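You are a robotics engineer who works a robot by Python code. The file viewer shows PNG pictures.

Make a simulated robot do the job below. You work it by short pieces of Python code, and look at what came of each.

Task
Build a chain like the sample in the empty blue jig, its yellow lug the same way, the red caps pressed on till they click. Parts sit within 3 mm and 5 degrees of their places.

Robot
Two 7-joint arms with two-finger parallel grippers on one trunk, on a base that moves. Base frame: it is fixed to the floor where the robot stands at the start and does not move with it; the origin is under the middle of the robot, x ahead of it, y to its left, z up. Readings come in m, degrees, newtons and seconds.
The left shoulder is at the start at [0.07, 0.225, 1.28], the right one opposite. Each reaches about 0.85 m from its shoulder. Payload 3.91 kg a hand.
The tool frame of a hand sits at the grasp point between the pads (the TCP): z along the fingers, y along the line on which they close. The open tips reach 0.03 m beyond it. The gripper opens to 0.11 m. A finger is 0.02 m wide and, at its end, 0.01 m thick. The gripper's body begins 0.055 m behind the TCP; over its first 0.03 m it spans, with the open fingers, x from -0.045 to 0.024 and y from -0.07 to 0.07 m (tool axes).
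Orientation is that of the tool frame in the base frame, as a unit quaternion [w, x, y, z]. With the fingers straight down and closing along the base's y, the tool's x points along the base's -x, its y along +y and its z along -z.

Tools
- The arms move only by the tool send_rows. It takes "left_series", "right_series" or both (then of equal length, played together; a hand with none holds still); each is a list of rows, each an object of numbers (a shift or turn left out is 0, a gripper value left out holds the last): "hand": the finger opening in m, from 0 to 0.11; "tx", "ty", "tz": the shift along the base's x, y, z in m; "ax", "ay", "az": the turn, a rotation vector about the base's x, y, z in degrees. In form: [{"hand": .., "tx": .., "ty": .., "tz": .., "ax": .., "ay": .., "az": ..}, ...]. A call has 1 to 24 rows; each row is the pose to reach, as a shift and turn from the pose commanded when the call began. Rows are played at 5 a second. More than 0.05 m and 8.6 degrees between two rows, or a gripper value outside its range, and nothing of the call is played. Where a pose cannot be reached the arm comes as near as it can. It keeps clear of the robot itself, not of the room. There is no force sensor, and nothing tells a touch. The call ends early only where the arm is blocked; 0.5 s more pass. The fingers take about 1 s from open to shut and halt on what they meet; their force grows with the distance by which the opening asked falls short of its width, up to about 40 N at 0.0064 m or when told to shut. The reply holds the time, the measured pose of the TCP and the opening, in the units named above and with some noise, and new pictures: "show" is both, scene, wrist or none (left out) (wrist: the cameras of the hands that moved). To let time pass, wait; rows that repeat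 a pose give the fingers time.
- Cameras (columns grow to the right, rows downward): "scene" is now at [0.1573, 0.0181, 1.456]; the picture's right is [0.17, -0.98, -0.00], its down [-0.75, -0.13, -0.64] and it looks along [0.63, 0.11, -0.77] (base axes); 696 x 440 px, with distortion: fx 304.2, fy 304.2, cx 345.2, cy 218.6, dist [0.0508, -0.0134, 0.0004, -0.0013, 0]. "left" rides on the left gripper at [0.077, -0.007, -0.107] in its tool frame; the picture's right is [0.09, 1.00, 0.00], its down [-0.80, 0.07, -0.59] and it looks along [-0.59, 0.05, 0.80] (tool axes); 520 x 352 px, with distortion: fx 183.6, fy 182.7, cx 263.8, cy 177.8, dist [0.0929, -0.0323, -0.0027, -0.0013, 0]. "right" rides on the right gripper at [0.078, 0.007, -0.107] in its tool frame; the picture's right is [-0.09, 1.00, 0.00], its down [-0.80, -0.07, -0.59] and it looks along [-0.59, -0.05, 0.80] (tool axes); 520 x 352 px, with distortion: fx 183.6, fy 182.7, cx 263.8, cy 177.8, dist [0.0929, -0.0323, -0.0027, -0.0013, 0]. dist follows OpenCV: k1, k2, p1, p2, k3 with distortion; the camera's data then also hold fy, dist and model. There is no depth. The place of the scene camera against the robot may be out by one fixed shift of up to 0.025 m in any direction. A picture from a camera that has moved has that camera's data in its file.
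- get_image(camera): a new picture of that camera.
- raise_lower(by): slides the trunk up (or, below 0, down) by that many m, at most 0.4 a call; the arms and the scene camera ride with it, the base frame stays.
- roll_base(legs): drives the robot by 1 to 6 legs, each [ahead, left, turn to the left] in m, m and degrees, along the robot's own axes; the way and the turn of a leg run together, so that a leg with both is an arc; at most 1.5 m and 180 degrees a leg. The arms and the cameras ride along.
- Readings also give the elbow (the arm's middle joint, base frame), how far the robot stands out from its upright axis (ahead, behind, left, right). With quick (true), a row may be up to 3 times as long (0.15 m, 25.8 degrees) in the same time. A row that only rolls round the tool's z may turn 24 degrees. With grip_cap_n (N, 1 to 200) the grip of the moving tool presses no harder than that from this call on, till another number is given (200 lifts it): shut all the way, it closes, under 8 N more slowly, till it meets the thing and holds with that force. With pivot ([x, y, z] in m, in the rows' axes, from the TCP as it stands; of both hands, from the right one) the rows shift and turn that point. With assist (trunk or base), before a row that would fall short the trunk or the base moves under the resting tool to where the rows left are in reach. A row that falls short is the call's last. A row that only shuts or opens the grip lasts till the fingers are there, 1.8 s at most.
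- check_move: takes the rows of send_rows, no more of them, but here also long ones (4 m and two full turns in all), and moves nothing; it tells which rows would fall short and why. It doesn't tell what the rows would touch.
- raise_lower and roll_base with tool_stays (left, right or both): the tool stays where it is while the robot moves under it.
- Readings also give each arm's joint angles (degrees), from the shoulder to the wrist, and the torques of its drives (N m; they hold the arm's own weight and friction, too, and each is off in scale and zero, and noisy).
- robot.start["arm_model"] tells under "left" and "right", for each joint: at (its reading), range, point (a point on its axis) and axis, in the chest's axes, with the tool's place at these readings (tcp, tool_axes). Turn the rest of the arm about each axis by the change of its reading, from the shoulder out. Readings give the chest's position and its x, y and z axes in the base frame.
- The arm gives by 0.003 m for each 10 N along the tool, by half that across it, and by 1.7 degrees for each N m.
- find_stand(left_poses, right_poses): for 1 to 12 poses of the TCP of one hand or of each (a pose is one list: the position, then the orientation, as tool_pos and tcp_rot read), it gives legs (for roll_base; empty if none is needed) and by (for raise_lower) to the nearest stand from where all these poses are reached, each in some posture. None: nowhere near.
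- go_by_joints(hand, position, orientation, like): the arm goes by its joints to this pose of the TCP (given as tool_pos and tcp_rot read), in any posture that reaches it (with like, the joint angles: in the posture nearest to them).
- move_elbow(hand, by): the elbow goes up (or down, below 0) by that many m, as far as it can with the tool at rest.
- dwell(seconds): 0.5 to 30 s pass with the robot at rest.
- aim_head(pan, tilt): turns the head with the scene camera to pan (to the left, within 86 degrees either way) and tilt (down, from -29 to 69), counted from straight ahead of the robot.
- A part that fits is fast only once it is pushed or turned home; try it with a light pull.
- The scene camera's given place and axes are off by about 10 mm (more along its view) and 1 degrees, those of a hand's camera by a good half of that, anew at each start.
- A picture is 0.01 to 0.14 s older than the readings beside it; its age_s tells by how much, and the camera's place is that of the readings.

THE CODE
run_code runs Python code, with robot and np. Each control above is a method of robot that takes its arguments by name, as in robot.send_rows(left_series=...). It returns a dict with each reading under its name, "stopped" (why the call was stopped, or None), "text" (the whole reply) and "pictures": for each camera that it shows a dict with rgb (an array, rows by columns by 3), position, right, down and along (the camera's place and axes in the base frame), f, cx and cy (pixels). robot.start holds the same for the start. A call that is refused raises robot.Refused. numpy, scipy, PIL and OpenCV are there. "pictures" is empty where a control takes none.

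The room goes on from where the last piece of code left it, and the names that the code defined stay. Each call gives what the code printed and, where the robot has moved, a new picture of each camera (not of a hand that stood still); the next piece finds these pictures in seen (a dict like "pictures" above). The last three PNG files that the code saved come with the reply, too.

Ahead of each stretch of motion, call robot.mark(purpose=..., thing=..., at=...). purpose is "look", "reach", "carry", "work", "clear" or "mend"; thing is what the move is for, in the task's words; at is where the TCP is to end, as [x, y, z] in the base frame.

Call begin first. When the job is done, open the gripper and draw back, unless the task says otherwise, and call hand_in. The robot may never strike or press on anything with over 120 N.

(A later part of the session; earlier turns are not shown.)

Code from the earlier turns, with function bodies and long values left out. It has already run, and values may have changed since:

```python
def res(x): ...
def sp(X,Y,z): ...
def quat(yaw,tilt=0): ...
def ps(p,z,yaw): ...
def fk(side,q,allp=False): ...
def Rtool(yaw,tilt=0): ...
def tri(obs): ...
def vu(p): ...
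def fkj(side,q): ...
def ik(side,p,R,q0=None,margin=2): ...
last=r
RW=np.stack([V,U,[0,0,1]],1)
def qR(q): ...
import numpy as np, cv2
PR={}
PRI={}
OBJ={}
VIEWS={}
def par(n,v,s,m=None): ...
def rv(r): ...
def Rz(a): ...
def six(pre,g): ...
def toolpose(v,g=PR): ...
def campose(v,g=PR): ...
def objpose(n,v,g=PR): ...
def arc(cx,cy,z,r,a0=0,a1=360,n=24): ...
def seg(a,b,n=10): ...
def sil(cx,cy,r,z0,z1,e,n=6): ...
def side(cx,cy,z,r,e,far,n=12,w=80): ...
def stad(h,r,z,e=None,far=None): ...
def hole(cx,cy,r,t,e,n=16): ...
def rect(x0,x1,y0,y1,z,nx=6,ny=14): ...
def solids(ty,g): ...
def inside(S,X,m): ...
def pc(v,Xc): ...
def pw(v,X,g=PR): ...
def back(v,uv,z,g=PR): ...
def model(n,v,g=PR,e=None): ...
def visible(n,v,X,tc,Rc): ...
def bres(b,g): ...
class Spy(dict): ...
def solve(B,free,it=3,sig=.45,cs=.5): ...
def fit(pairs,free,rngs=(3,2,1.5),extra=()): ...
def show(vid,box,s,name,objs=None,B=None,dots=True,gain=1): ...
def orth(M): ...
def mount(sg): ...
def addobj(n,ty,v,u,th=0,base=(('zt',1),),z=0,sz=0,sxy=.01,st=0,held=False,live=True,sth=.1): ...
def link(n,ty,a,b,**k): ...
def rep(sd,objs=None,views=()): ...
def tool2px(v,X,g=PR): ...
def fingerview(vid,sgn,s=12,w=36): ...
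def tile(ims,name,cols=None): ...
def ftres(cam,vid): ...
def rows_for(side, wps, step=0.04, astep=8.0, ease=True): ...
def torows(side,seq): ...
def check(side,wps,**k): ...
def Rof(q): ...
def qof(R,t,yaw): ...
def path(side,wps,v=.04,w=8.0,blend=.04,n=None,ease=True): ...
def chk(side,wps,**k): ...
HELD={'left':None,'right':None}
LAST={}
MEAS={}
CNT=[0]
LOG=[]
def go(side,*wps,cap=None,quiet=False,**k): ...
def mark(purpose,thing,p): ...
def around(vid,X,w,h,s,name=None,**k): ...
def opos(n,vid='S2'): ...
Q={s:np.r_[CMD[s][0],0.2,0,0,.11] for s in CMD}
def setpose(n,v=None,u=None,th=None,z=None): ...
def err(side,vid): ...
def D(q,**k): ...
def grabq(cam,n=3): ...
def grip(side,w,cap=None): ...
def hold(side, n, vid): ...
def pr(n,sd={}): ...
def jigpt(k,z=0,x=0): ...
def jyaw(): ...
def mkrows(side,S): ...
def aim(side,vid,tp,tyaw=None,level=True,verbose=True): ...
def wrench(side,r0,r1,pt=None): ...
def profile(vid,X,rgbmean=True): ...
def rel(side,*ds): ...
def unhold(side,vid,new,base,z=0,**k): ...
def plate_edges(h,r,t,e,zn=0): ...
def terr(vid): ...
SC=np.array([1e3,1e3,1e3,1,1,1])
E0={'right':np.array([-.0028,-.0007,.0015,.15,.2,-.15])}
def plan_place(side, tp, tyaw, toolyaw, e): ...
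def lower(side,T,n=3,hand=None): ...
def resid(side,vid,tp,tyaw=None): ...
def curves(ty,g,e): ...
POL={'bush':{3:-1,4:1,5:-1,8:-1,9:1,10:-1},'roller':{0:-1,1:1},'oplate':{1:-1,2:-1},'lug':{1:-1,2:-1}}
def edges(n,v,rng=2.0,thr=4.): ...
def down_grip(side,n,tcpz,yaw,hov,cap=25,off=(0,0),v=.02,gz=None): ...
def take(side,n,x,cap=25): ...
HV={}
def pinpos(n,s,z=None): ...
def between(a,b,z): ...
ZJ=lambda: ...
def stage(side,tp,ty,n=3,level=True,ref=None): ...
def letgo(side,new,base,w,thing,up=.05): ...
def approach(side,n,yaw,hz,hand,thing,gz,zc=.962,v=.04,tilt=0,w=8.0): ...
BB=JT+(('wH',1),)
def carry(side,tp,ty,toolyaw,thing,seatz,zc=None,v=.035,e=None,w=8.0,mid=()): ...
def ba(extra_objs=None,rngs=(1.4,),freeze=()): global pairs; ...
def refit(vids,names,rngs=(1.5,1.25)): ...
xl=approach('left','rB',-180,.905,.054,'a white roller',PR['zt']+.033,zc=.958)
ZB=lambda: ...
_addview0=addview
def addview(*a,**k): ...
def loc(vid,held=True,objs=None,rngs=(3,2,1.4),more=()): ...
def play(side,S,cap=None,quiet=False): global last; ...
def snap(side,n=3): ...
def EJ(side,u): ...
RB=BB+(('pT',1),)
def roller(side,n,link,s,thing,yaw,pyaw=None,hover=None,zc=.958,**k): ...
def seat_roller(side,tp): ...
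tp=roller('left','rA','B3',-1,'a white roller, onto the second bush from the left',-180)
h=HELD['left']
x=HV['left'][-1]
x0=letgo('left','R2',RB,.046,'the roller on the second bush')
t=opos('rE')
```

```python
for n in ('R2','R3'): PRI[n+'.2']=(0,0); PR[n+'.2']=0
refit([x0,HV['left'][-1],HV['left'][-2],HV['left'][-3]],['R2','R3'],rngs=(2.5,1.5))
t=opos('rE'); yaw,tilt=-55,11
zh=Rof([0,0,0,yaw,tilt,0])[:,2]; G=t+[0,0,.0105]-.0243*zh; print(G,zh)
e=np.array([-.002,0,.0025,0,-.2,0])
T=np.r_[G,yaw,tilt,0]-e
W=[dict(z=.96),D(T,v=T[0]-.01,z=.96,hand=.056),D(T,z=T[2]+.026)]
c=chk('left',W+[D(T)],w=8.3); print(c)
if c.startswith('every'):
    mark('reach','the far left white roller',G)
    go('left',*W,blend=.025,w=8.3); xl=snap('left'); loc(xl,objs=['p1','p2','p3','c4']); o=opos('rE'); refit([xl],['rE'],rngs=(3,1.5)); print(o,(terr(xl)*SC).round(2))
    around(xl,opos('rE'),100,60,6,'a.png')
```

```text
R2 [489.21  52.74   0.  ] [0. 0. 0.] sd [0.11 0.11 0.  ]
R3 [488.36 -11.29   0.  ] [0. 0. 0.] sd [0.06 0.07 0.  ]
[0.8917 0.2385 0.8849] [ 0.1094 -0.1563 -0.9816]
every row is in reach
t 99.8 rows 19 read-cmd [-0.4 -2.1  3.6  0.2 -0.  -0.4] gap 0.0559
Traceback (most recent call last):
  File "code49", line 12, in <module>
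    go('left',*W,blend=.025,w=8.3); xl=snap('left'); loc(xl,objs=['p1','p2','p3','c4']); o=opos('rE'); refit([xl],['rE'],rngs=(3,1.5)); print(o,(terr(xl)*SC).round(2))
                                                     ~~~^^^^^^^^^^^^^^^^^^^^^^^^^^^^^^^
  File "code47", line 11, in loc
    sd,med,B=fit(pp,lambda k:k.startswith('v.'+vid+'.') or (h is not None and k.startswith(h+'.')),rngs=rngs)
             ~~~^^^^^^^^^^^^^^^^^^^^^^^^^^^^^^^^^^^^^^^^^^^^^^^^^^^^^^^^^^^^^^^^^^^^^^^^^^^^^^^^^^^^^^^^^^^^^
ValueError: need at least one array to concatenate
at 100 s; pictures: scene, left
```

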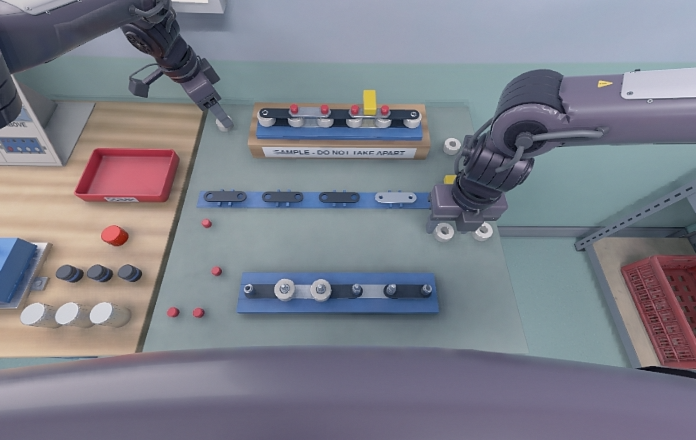

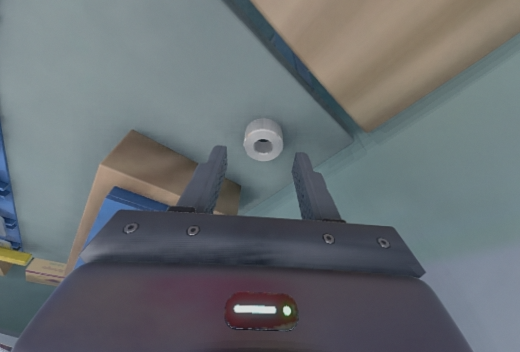

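```python
loc(xl,objs=['rE']); eh=terr(xl); print((eh*SC).round(2))
im1=around(xl,opos('rE'),60,40,7)
e=.5*(e+eh); T=np.r_[G,yaw,tilt,0]-e
go('left',D(T,z=T[2]+.015),D(T),v=.02,blend=.008); x=snap('left'); loc(x,objs=['rE']); print((terr(x)*SC).round(2))
grip('left',0,cap=25); h=hold('left','rE',x); pr(h); y=snap('left'); HV['left']=[y]
sd,med,_=fit([(y,h)],lambda k:k.startswith(h+'.'),rngs=(3,1.5)); pr(h,sd)
tp=pinpos('B3',1,ZB()+PR['bH']+.004)
z1=carry('left',tp,None,-180,'a white roller, onto the left end bush',ZJ()+.004,zc=.962,e=EJ('left',tp[1]),w=8.3)
refit([z1],['B3']); tp=pinpos('B3',1,ZB()+PR['bH']+.004); aim('left',z1,tp)
tile([im1,around(y,opos(h,y),60,40,7),around(z1,opos(h,z1),60,40,7)],'a.png',2)
```

```text
l59 corr [-0.9  0.7 -0.9  0.2  0.1  0. ] med 0.11 n 51 
[-2.07 -2.21  3.84  0.14  0.11 -0.24]
t 100.8 rows 3 read-cmd [-2.1 -0.6  0.9  0.3 -0.2 -0.2] gap 0.0559
l60 corr [ 0.2 -0.4  0.9  0.  -0.1 -0. ] med 0.11 n 52 
[-2.79 -1.88  1.14  0.18 -0.27 -0.16]
t 102.5 rows 1 read-cmd [-1.1 -2.   1.   0.3 -0.3 -0. ] gap 0.034
hrE [ -1.68   1.08 -32.58] [-0.   10.78  0.  ] sd [0. 0. 0.]
hrE [ -2.14  -0.35 -32.74] [-0.09 10.94  0.  ] sd [0.28 0.15 0.36]
t 107.3 rows 19 read-cmd [-1.5 -2.3  2.4 -0.  -0.  -0.3] gap 0.034
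l62 corr [-0.5  0.7 -1.3 -1.4  3.6  1.8] med 0.19 n 456 hrE [ -2.14  -0.37 -32.78] [-0.18 10.97  0.  ] sd [0.27 0.12 0.34]
part - target: mm [ 0.54 -0.45 -0.97] yaw -0.0 tilt [0.11 0.23] | tool-cmd [-2.22 -1.65  2.05 -0.01  0.2  -0.18]
B3 [489.69  84.17   0.  ] [0.   0.   0.83] sd [0.11 0.19 0.  ]
part - target: mm [ 1.12 -0.5  -0.97] yaw -0.0 tilt [0.11 0.23] | tool-cmd [-2.22 -1.65  2.05 -0.01  0.2  -0.18]
at 107 s; pictures: scene, left, a.png
```

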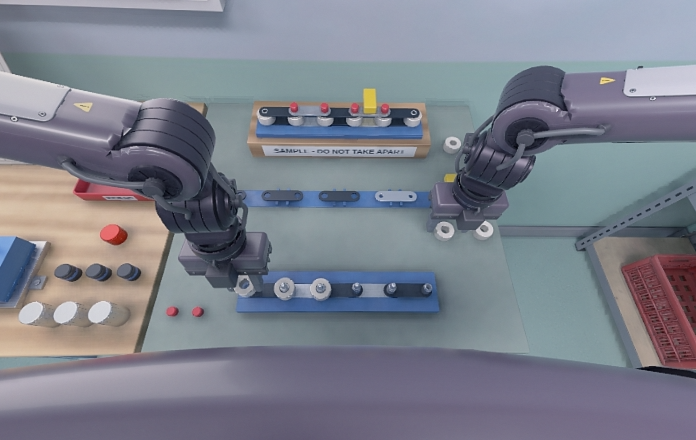

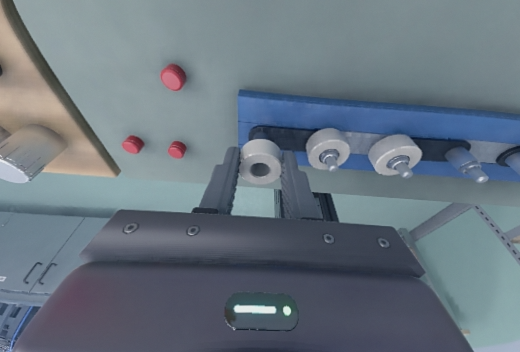

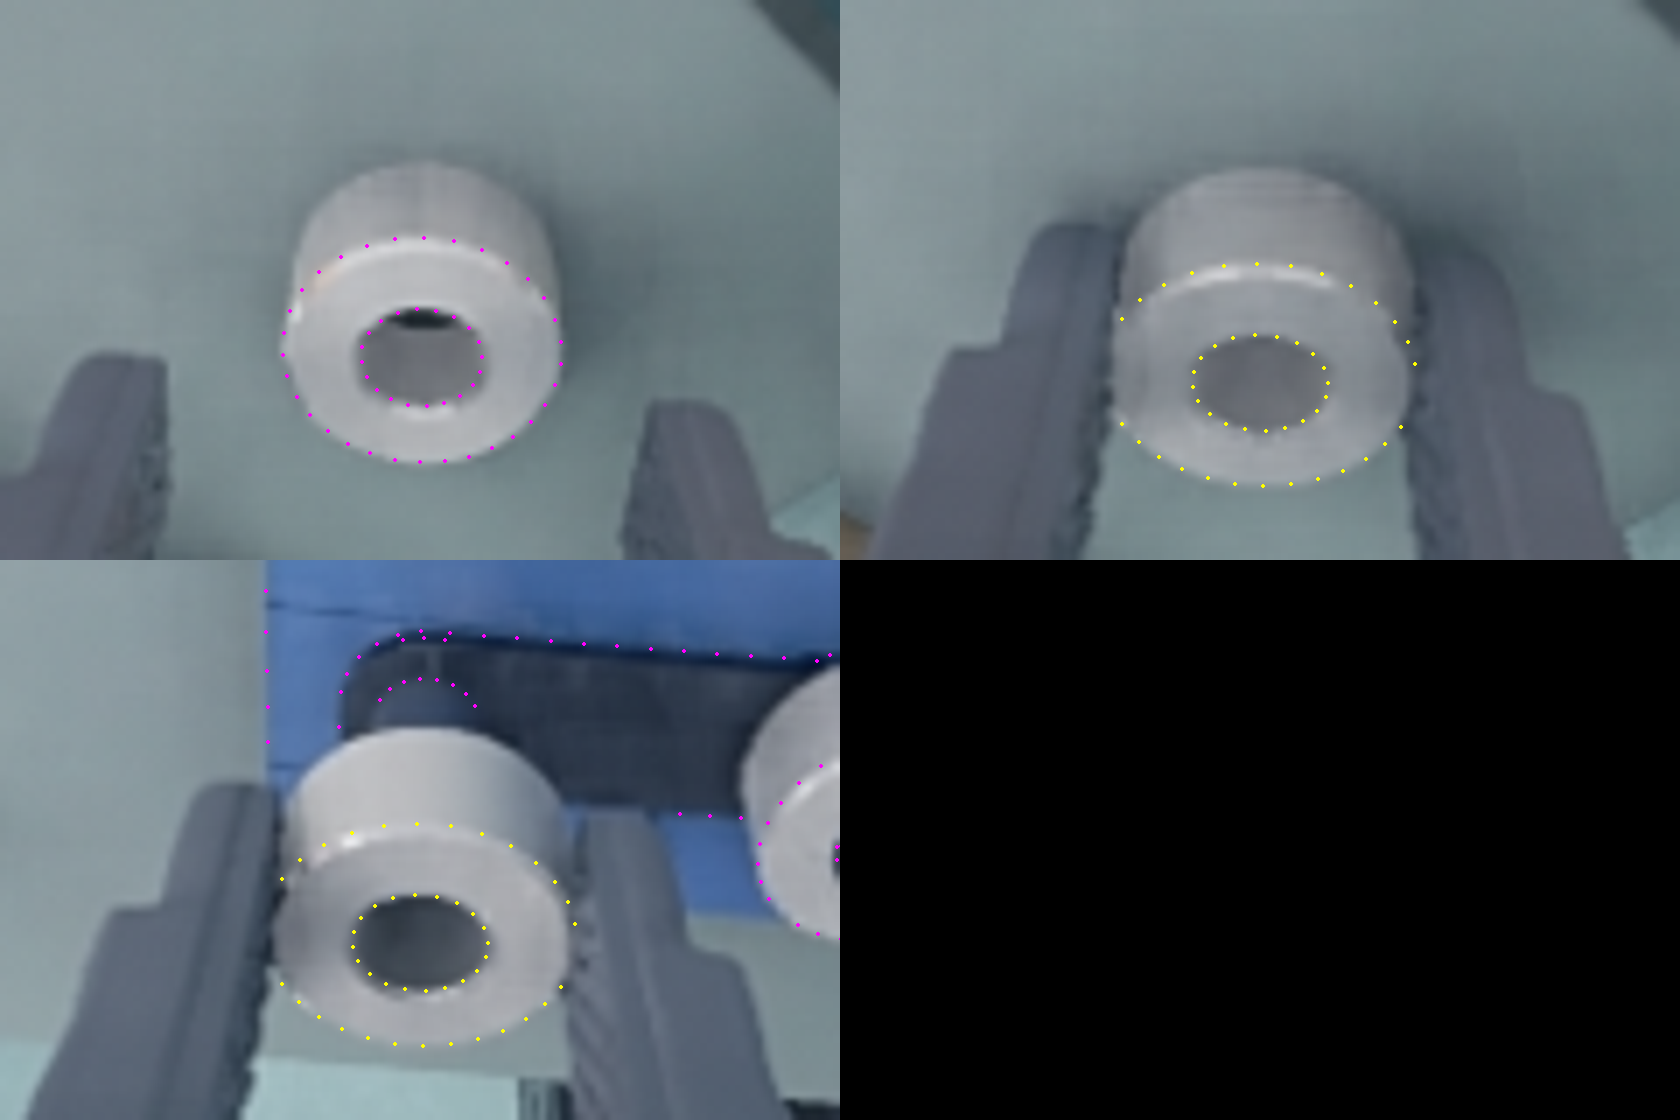

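```python
setpose('B3',.4897,.0841,np.radians(.1)); tp=pinpos('B3',1)
def stage(side,tp,ty,n=3,level=True,ref=None,freeze=False):
    h=HELD[side]; T=aim(side,HV[side][-1],tp,ty,level=level,verbose=False); r0=ref or LAST[side]
    lower(side,T,n); F=wrench(side,r0,last)[0]
    x=snap(side)
    if freeze: loc(x,held=False)
    else: loc(x,more=[(k,h) for k in HV[side][-3:]])
    HV[side].append(x); aim(side,x,tp,ty); d=resid(side,x,tp,ty); print('F',F.round(1)); return d,F
def seat_roller(side,tp):
    ref=LAST[side]
    d,F=stage(side,np.r_[tp[:2],ZB()+PR['bH1']-.0035],None,n=4,ref=ref,freeze=True)
    if d[2]>1.8: print('CHECK'); return False
    d,F=stage(side,np.r_[tp[:2],ZB()+PR['pT']+.0002],None,n=3,ref=ref,freeze=True); return d[2]<2.5
ok=seat_roller('left',tp)
x=HV['left'][-1]; around(x,opos(h,x),100,45,7,'a.png')
```

```text
t 108.5 rows 4 read-cmd [-1.3 -0.1  3.  -0.   0.1 -0.4] gap 0.034
l63 corr [-0.  -1.3 -0.5 -1.4  2.3  1.6] med 0.2 n 388 
part - target: mm [-0.12  0.53 -0.26] yaw -0.0 tilt [0.13 0.19] | tool-cmd [-2.22 -1.19  1.78 -0.03  0.39 -0.31]
F [0.1 2.3 1. ]
t 109.3 rows 3 read-cmd [-1.5 -1.1  4.9 -0.1 -0.  -0. ] gap 0.034
l64 corr [ 1.5 -1.  -0.5 -0.8  3.   0.6] med 0.21 n 361 
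part - target: mm [ 0.58 -0.32  1.11] yaw -0.0 tilt [-0.2  -0.25] | tool-cmd [-1.79 -1.4   2.91 -0.09  0.14 -0.11]
F [-0.9  0.2  2.2]
at 109 s; pictures: scene, left, a.png
```

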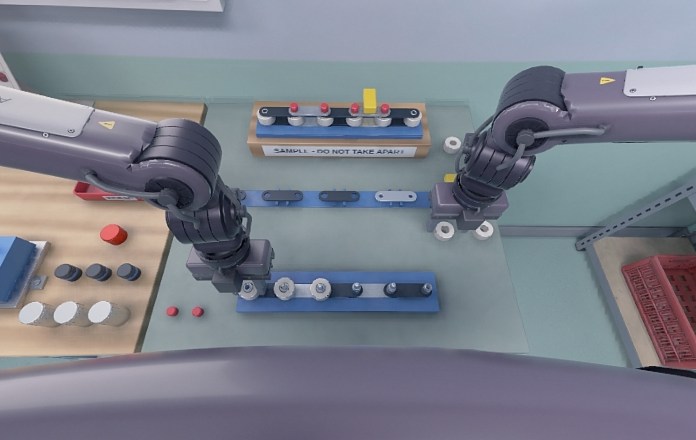

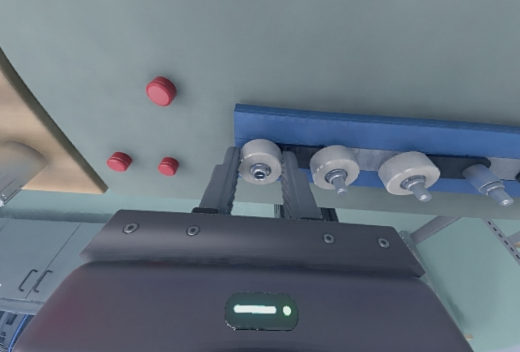

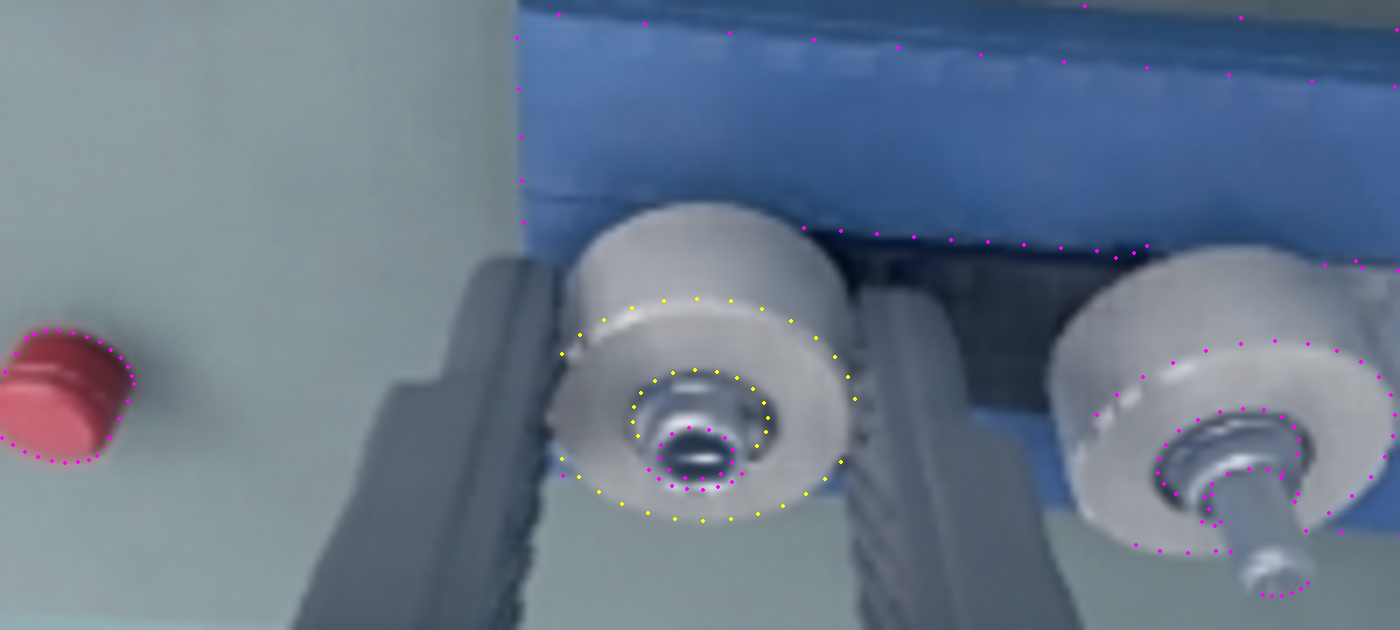

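```python
x0=letgo('left','R1',RB,.046,'the roller on the left end bush')
xlp=approach('left','p1',-180+np.degrees(PR['p1.5']),.918,.102,'the first black plate',.891,zc=.958)
xr=snap('right'); loc(xr); refit([xr],['rC'])
mark('reach','a white roller',np.r_[opos('rC')[:2],PR['zt']+.033])
tp=roller('right','rC','B2',-1,'a white roller, onto the fourth bush',180,hover=xr)
ok=seat_roller('right',tp); h=HELD['right']
x=HV['right'][-1]; around(x,opos(h,x),100,45,7,'a.png')
```

```text
t 110.0 rows 1 read-cmd [-1.1 -1.9  3.3 -0.1 -0.  -0.2] gap 0.0457
t 112.3 rows 9 read-cmd [-2.  -0.6  2.3 -0.2 -0.   0.1] gap 0.102
l66 corr [-0.6 -1.7 -0.8  0.4  1.7  0.2] med 0.17 n 186 
p1 moved by [-0.23 -0.13  0.    0.    0.    0.15] med 0.22 pts 84
r67 corr [-0.6 -0.6  0.5 -2.3 -1.4  0.1] med 0.22 n 385 
rC [ 611.67 -253.85    0.  ] [0. 0. 0.] sd [0.1 0.1 0. ]
t 113.4 rows 3 read-cmd [-2.5 -0.3  2.8 -0.1 -0.1  0. ] gap 0.056
r68 corr [ 0.1 -0.3 -1.5 -1.8 -2.5  0.6] med 0.21 n 335 
err [-2.16 -0.35  1.42  0.1  -0.18  0.15]
t 114.7 rows 1 read-cmd [-3.  -0.2  3.1 -0.1  0.1  0. ] gap 0.0349
hrC [  1.22   0.2  -32.22] [-0.15 -0.28  0.  ] sd [0. 0. 0.]
r69 corr [-0.3 -0.2  0.7 -2.7 -4.3  1.2] med 0.24 n 335 hrC [  0.19  -0.07 -32.36] [-0.17 -0.22  0.  ] sd [0.33 0.14 0.4 ]
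t 118.0 rows 11 read-cmd [-0.2  0.2  1.8 -0.1 -0.2  0.1] gap 0.0349
r70 corr [ 0.2 -2.6  0.6  1.2  1.7 -1.8] med 0.23 n 555 hrC [  0.17  -0.14 -32.36] [-0.22 -0.18  0.  ] sd [0.31 0.13 0.37]
part - target: mm [ 1.53  0.5  -0.85] yaw -0.0 tilt [ 0.09 -0.1 ] | tool-cmd [-1.53 -0.41  1.14 -0.03 -0.01 -0.04]
B2 [489.76 -43.01   0.  ] [0.  0.  0.7] sd [0.12 0.25 0.  ]
part - target: mm [ 1.66  0.91 -0.85] yaw -0.0 tilt [ 0.09 -0.1 ] | tool-cmd [-1.53 -0.41  1.14 -0.03 -0.01 -0.04]
t 119.2 rows 4 read-cmd [-1.1  0.1  1.6 -0.1 -0.3 -0.1] gap 0.0349
r71 corr [-0.5 -0.4  0.4  0.1  2.3 -0.9] med 0.27 n 487 
part - target: mm [-0.58 -1.01 -0.19] yaw -0.0 tilt [0.13 0.  ] | tool-cmd [-2.11 -1.49  0.95 -0.02 -0.   -0.16]
F [ 2.5  0.6 -1.7]
t 120.0 rows 3 read-cmd [-3.  -0.4  2.2  0.  -0.1 -0.1] gap 0.0349
r72 corr [-0.1 -0.6 -0.4 -1.   1.9 -1.8] med 0.27 n 458 
part - target: mm [-0.45 -0.64  1.16] yaw -0.0 tilt [-0.13  0.15] | tool-cmd [-2.47 -2.06  2.11  0.06  0.15 -0.04]
F [ 1.5  4.8 -1.3]
at 120 s; pictures: scene, right, left, a.png
```

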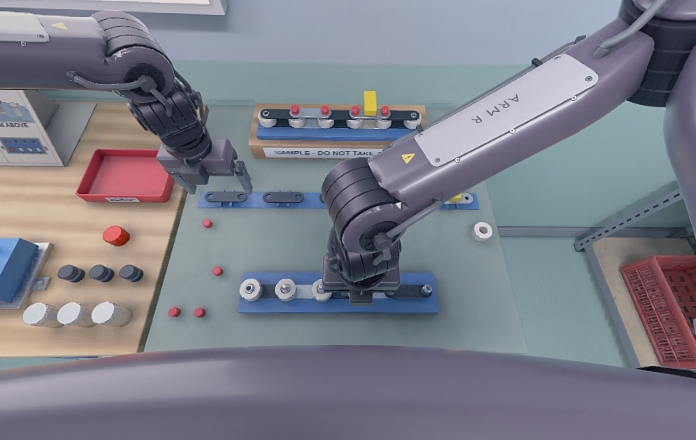

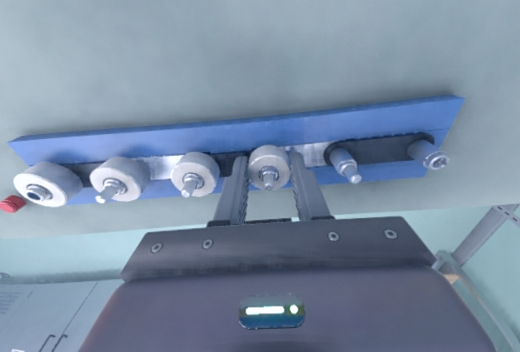

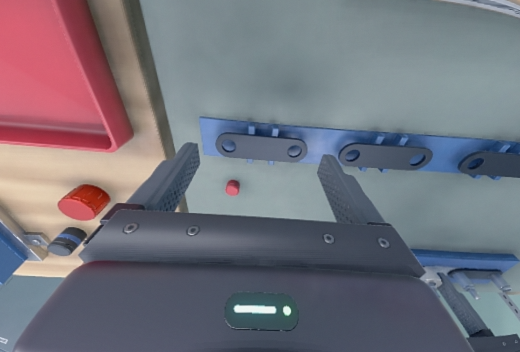

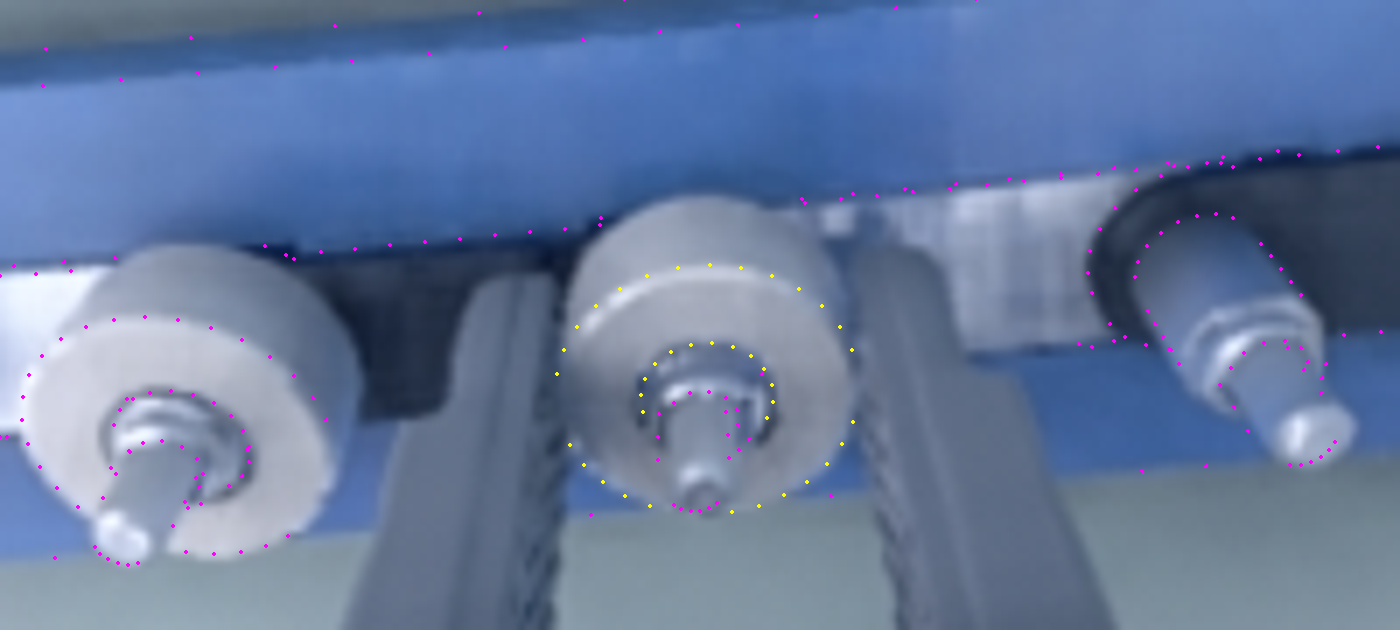

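```python
def EJ(side,u):
    if side=='left': return np.array([-.0027,np.interp(u,[-.14,-.01,.085,.15],[-.0025,-.002,-.0013,-.001]),.003,0,.1,-.1])
    return np.array([-.0024,np.interp(u,[-.2,-.1,-.04,.02],[-.0013,-.0011,-.0008,.0002]),.0016,.05,.05,0])
E0['right']=np.array([-.0025,-.0006,.0016,.1,0,0])
x0=letgo('right','R4',RB,.046,'the roller on the fourth bush')
tp=roller('right','rD','B1',1,'a white roller, onto the fifth bush',180)
ok=seat_roller('right',tp); h=HELD['right']
x=HV['right'][-1]; around(x,opos(h,x),100,45,7,'a.png')
```

```text
t 120.8 rows 1 read-cmd [-2.5 -1.5  1.6  0.  -0.1 -0.1] gap 0.0462
t 124.1 rows 11 read-cmd [-2.5 -0.4  1.2  0.   0.   0.1] gap 0.0541
r74 corr [ 1.4  0.6 -0.5 -2.9 -2.7  1.4] med 0.29 n 225 
rD moved by [ 0.08 -0.2   0.    0.    0.    0.  ] med 0.2 pts 52
t 125.1 rows 3 read-cmd [-3.4 -0.   1.1  0.3  0.   0.1] gap 0.0541
r75 corr [ 0.5  1.3  0.3 -3.4 -2.5  1.3] med 0.33 n 219 
err [-2.61 -0.35  1.13  0.44 -0.05  0.33]
t 126.5 rows 1 read-cmd [-2.4 -0.3  1.2  0.2 -0.2  0.1] gap 0.0341
hrD [ -0.14   0.14 -32.53] [-0.33 -0.05  0.  ] sd [0. 0. 0.]
r76 corr [ 1.2  0.7  0.1 -3.4 -3.4  2.6] med 0.28 n 211 hrD [ -0.81  -0.   -32.58] [-0.34 -0.05  0.  ] sd [0.32 0.15 0.41]
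t 129.6 rows 11 read-cmd [-1.7 -2.4  1.4 -0.  -0.2  0. ] gap 0.0341
r77 corr [ 0.9  0.4 -1.3 -2.2  1.6  0.1] med 0.25 n 453 hrD [ -0.89   0.03 -32.47] [-0.36 -0.05  0.  ] sd [0.3  0.13 0.38]
part - target: mm [ 0.76 -2.01 -0.13] yaw -0.0 tilt [-0.06  0.07] | tool-cmd [-1.68 -3.12  1.36  0.05  0.11  0.07]
B1 [ 490.3  -168.65    0.  ] [ 0.    0.   -0.25] sd [0.1 0.1 0. ]
part - target: mm [ 0.64 -2.15 -0.13] yaw -0.0 tilt [-0.06  0.07] | tool-cmd [-1.68 -3.12  1.36  0.05  0.11  0.07]
t 130.7 rows 4 read-cmd [-2.2 -2.3  3.2 -0.  -0.1  0.2] gap 0.0341
r78 corr [ 0.6 -1.4 -0.9 -0.7  0.9 -0.2] med 0.27 n 399 
part - target: mm [-0.32  0.79  0.11] yaw -0.0 tilt [-0.01  0.05] | tool-cmd [-1.97 -2.32  1.48  0.08  0.17  0.09]
F [ 0.8 -0.2 -0.8]
t 131.6 rows 3 read-cmd [-2.2 -0.5  3.7 -0.  -0.1  0.2] gap 0.0341
r79 corr [ 0.6 -1.5  0.1 -1.1  1.9  0.1] med 0.33 n 361 
part - target: mm [-0.14  0.85  1.15] yaw -0.0 tilt [-0.03 -0.02] | tool-cmd [-2.12 -1.46  2.63  0.08  0.15  0.11]
F [ 1.3 -0.8  1.3]
at 132 s; pictures: scene, right, a.png
```

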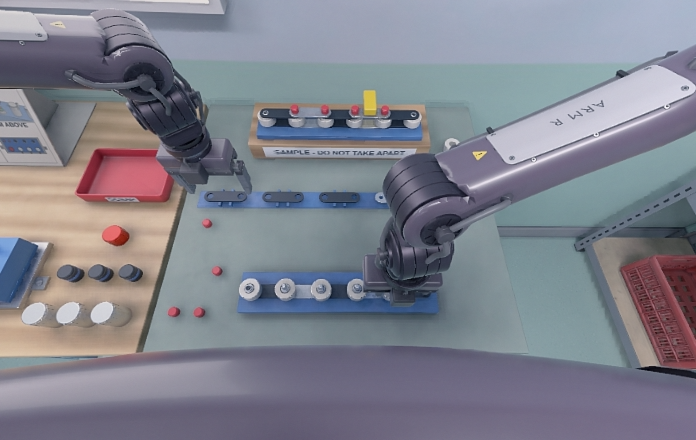

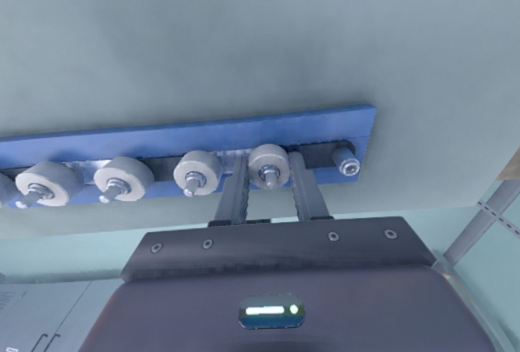

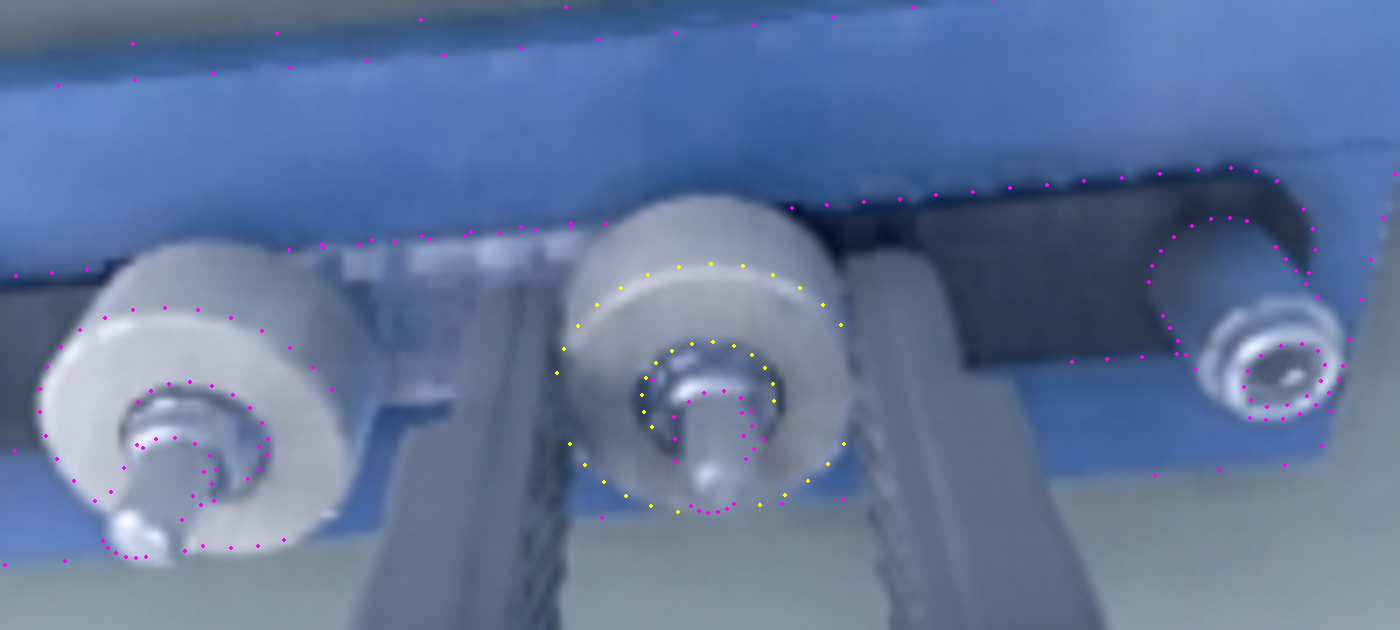

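```python
x0=letgo('right','R5',RB,.046,'the roller on the fifth bush')
xr=approach('right','rF',180,.907,.054,'the last white roller',PR['zt']+.033,zc=.962)
around(xr,opos('rF'),100,45,7,'a.png')
```

```text
t 132.6 rows 1 read-cmd [-2.2  0.8  1.2 -0.  -0.1  0.2] gap 0.0456
t 136.4 rows 14 read-cmd [-3.5 -1.   3.8  0.1  0.1 -0.1] gap 0.0539
r81 corr [-0.3  0.1  0.5  0.5  0.4  0.5] med 0.25 n 76 
rF moved by [ 0.35 -1.5   0.    0.    0.    0.  ] med 0.14 pts 52
at 136 s; pictures: scene, right, a.png
```

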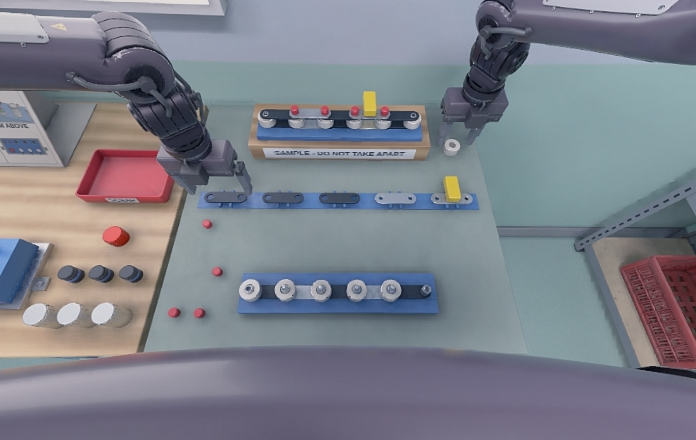

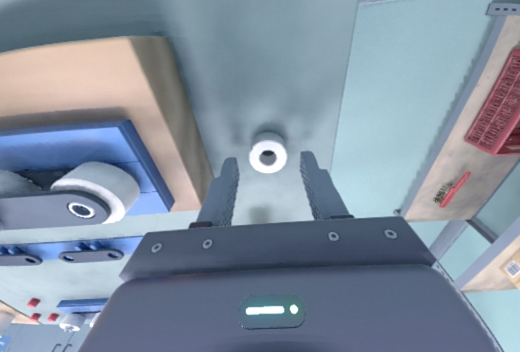

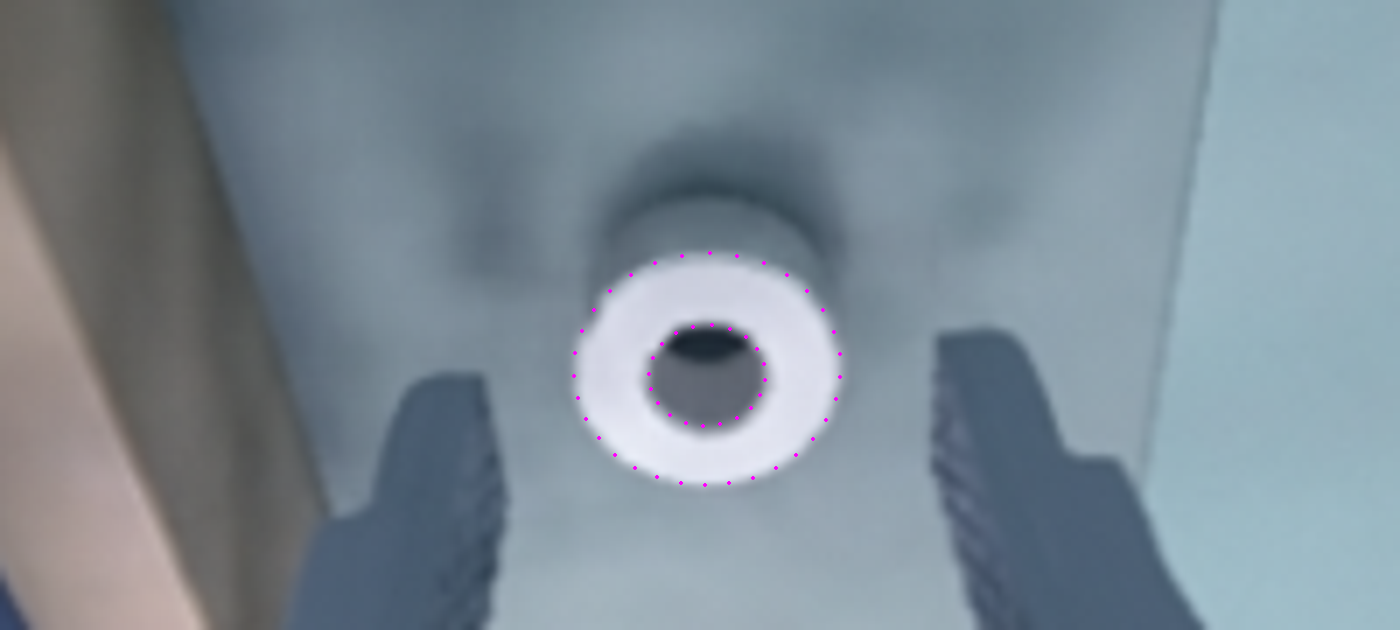

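```python
_fit0=fit
def fit(pairs,free,rngs=(3,2,1.5),extra=()):
    sd,med,B={},0,[]
    for r in rngs:
        B=[b for b in (edges(n,VIEWS[v],r) for v,n in pairs) if b]
        if not B: return {},0,[]
        sd,med=solve(B+list(extra),free,it=5,cs=max(.4,r/3))
    return sd,med,B
loc(x0); refit([x0]+[k for k in HV['right'][-3:]],['B1','R4','R3','R2','G2','G1','B2'])
tp=roller('right','rF','B1',-1,'the last white roller, onto the right end bush',180,hover=xr)
ok=seat_roller('right',tp); h=HELD['right']
x=HV['right'][-1]; around(x,opos(h,x),100,45,7,'a.png')
```

```text
r80 corr [-1.5 -1.2 -0.3 -0.6  2.   1.6] med 0.31 n 403 
B1 [ 490.29 -168.51    0.  ] [ 0.    0.   -0.04] sd [0.05 0.05 0.  ]
R4 [489.12 -74.91   0.  ] [0. 0. 0.] sd [0.06 0.07 0.  ]
R3 [488.41 -11.07   0.  ] [0. 0. 0.] sd [0.06 0.06 0.  ]
R2 [489.18  52.95   0.  ] [0. 0. 0.] sd [0.06 0.07 0.  ]
G2 [ 489.97 -105.93    0.  ] [0.   0.   0.25] sd [0.06 0.07 0.  ]
G1 [489.96  19.6    0.  ] [ 0.    0.   -0.75] sd [0.05 0.08 0.  ]
B2 [489.57 -43.27   0.  ] [0.   0.   0.68] sd [0.06 0.12 0.  ]
t 137.5 rows 3 read-cmd [-4.2 -1.2  1.6  0.4  0.1 -0.1] gap 0.0539
r82 corr [ 0.4 -0.6  0.5  0.1  0.2  0.7] med 0.21 n 114 
err [-3.54 -2.17  1.22  0.39  0.13 -0.08]
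t 138.9 rows 1 read-cmd [-4.5 -1.8  2.2  0.   0.1  0.1] gap 0.0349
hrF [ -1.34  -0.54 -32.62] [0.08 0.13 0.  ] sd [0. 0. 0.]
r83 corr [-0.1  0.5  1.1  1.4  0.6  0.4] med 0.2 n 99 hrF [ -1.62   0.12 -32.79] [0.08 0.22 0.  ] sd [0.32 0.14 0.4 ]
t 142.3 rows 15 read-cmd [-3.8 -1.2  1.8  0.2  0.  -0.1] gap 0.0349
r84 corr [-1.  -1.1 -1.   1.2  1.8  0.5] med 0.25 n 377 hrF [ -1.7    0.03 -32.62] [0.06 0.16 0.  ] sd [0.3  0.13 0.39]
part - target: mm [-1.63 -1.06 -1.66] yaw -0.0 tilt [0.15 0.32] | tool-cmd [-3.96 -2.53 -0.21  0.18  0.31 -0.13]
B1 [ 490.44 -168.13    0.  ] [ 0.    0.   -0.01] sd [0.13 0.19 0.  ]
part - target: mm [-1.8  -1.44 -1.66] yaw -0.0 tilt [0.15 0.32] | tool-cmd [-3.96 -2.53 -0.21  0.18  0.31 -0.13]
t 143.9 rows 4 read-cmd [-4.3 -0.9  2.9  0.2 -0.1 -0.2] gap 0.0349
r85 corr [-1.1 -0.4 -1.7  1.1  1.6  0.3] med 0.24 n 322 
part - target: mm [0.71 0.31 0.92] yaw -0.0 tilt [ 0.09 -0.2 ] | tool-cmd [-3.35 -2.28  0.7   0.26  0.11 -0.22]
F [-0.4  1.3 -2.7]
t 144.8 rows 3 read-cmd [-3.9 -1.2  2.1  0.2 -0.2 -0.3] gap 0.0349
r86 corr [ 0.3 -1.7 -1.3 -1.3  1.5  0.4] med 0.27 n 290 
part - target: mm [0.15 0.92 0.73] yaw -0.0 tilt [ 0.04 -0.21] | tool-cmd [-3.32 -1.37  1.42  0.26 -0.09 -0.25]
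F [ 1.1  1.6 -3.5]
at 145 s; pictures: scene, right, a.png
```

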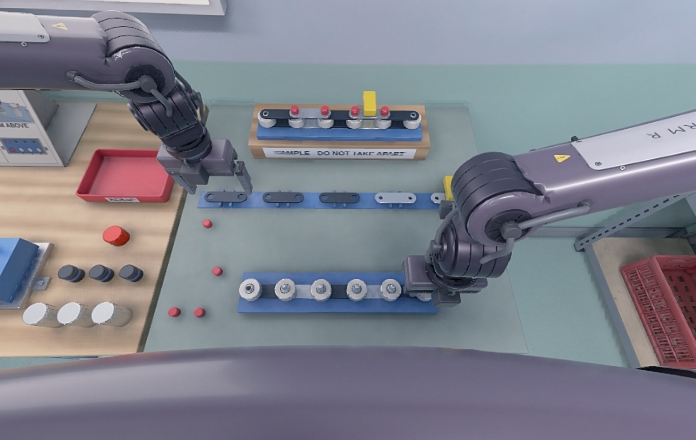

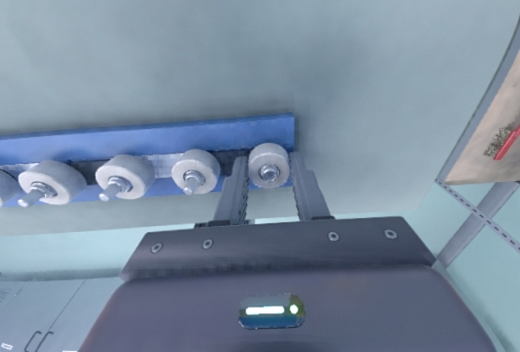

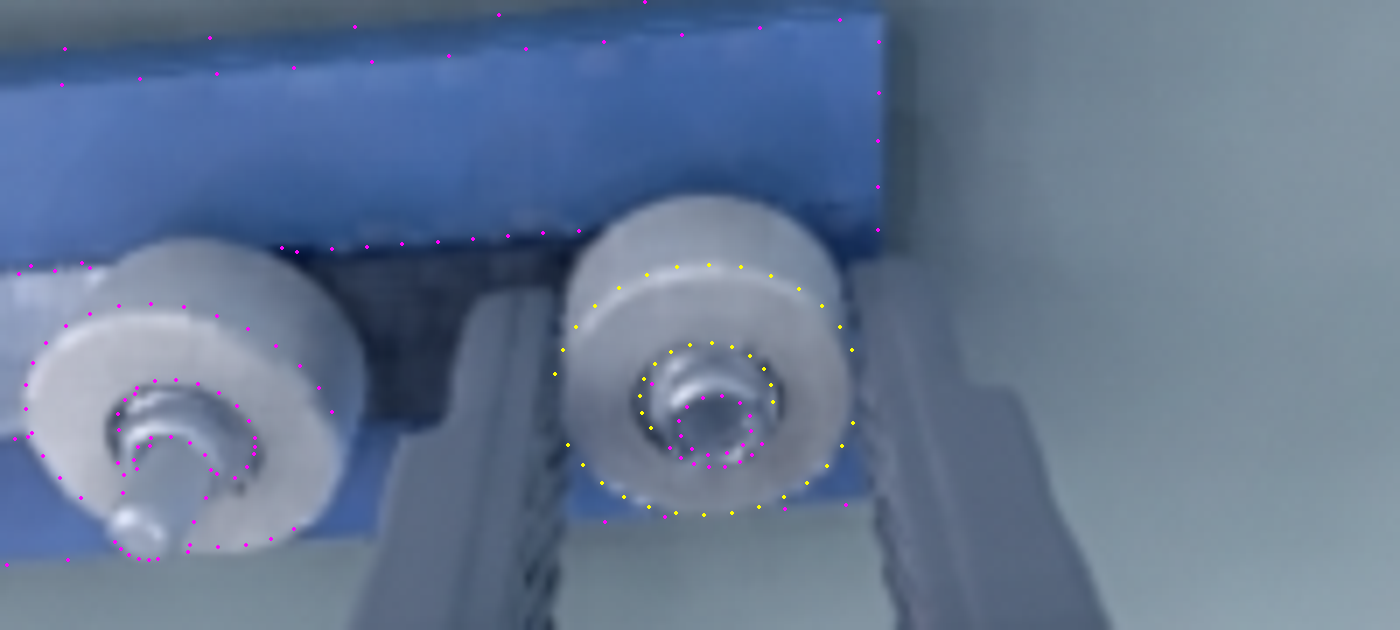

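```python
x0=letgo('right','R6',RB,.046,'the roller on the right end bush')
xr=approach('right','p3',180+np.degrees(PR['p3.5']),.918,.102,'a black plate',.891,zc=.958)
s6=snap('scene')
par('rS',.001,.001); par('rRi2',.0085,.0005)
for n in ('R1','R2','R3','R4','R5','R6'): OBJ[n]['base']=RB+(('rS',1),); OBJ[n]['type']='roller2'
_cur1=curves; _sol1=solids
def curves(ty,g,e):
    if ty=='roller2': return [arc(0,0,g['rH'],g['rRi2'],n=20),arc(0,0,g['rH'],g['rR'],n=32),side(0,0,0,g['rR'],e,False,14,70)]
    return _cur1(ty,g,e)
def solids(ty,g): return _sol1('roller' if ty=='roller2' else ty,g)
POL['roller2']={0:-1,1:1,2:1}
CH=['G1','G2','B1','B2','B3','R1','R2','R3','R4','R5','R6']
vs=[x0,s6,xr]+HV['right'][-3:]+[k for k in VIEWS if k in('r80','r79','r78','r77')]
pp=[(x,n) for x in vs for n in VIEWS[x]['objs'] if not OBJ[n].get('held')]
sd,med,B=fit(pp,lambda k:k.split('.')[0] in CH or k in('rS','rRi2') or k.startswith('v.'),rngs=(2,1.5,1.25)); print(med,PR['rS'],PR['rRi2'])
for n in CH: pr(n,sd)
tile([around(x0,jigpt(-1.5,.02),130,40,7),around(xr,opos('p3'),130,40,7)],'a.png',1)
```

```text
t 145.8 rows 1 read-cmd [-2.5 -1.4  2.   0.2 -0.2 -0.3] gap 0.046
t 148.9 rows 10 read-cmd [-4.7 -1.8  1.9  0.1 -0.2  0. ] gap 0.1019
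r88 corr [-0.7  0.1  0.4 -1.1  1.3  1.7] med 0.15 n 273 
p3 moved by [-0.   -0.14  0.    0.    0.    0.05] med 0.19 pts 84
0.18791254411341551 0.0012083702647633359 0.008659810247686077
G1 [489.87  20.7    0.  ] [ 0.    0.   -0.96] sd [0.06 0.14 0.  ]
G2 [ 489.85 -104.97    0.  ] [0.   0.   0.41] sd [0.05 0.1  0.  ]
B1 [ 490.19 -167.65    0.  ] [ 0.    0.   -0.13] sd [0.05 0.08 0.  ]
B2 [489.36 -42.35   0.  ] [0.   0.   0.22] sd [0.05 0.13 0.  ]
B3 [489.77  83.86   0.  ] [0.   0.   0.29] sd [0.09 0.18 0.  ]
R1 [489.75 114.86   0.  ] [0. 0. 0.] sd [0.13 0.18 0.  ]
R2 [489.66  52.74   0.  ] [0. 0. 0.] sd [0.07 0.14 0.  ]
R3 [488.89 -10.83   0.  ] [0. 0. 0.] sd [0.06 0.11 0.  ]
R4 [489.34 -74.45   0.  ] [0. 0. 0.] sd [0.06 0.1  0.  ]
R5 [ 489.74 -135.51    0.  ] [0. 0. 0.] sd [0.07 0.09 0.  ]
R6 [ 490.41 -198.57    0.  ] [0. 0. 0.] sd [0.11 0.12 0.  ]
at 149 s; pictures: scene, right, a.png
```

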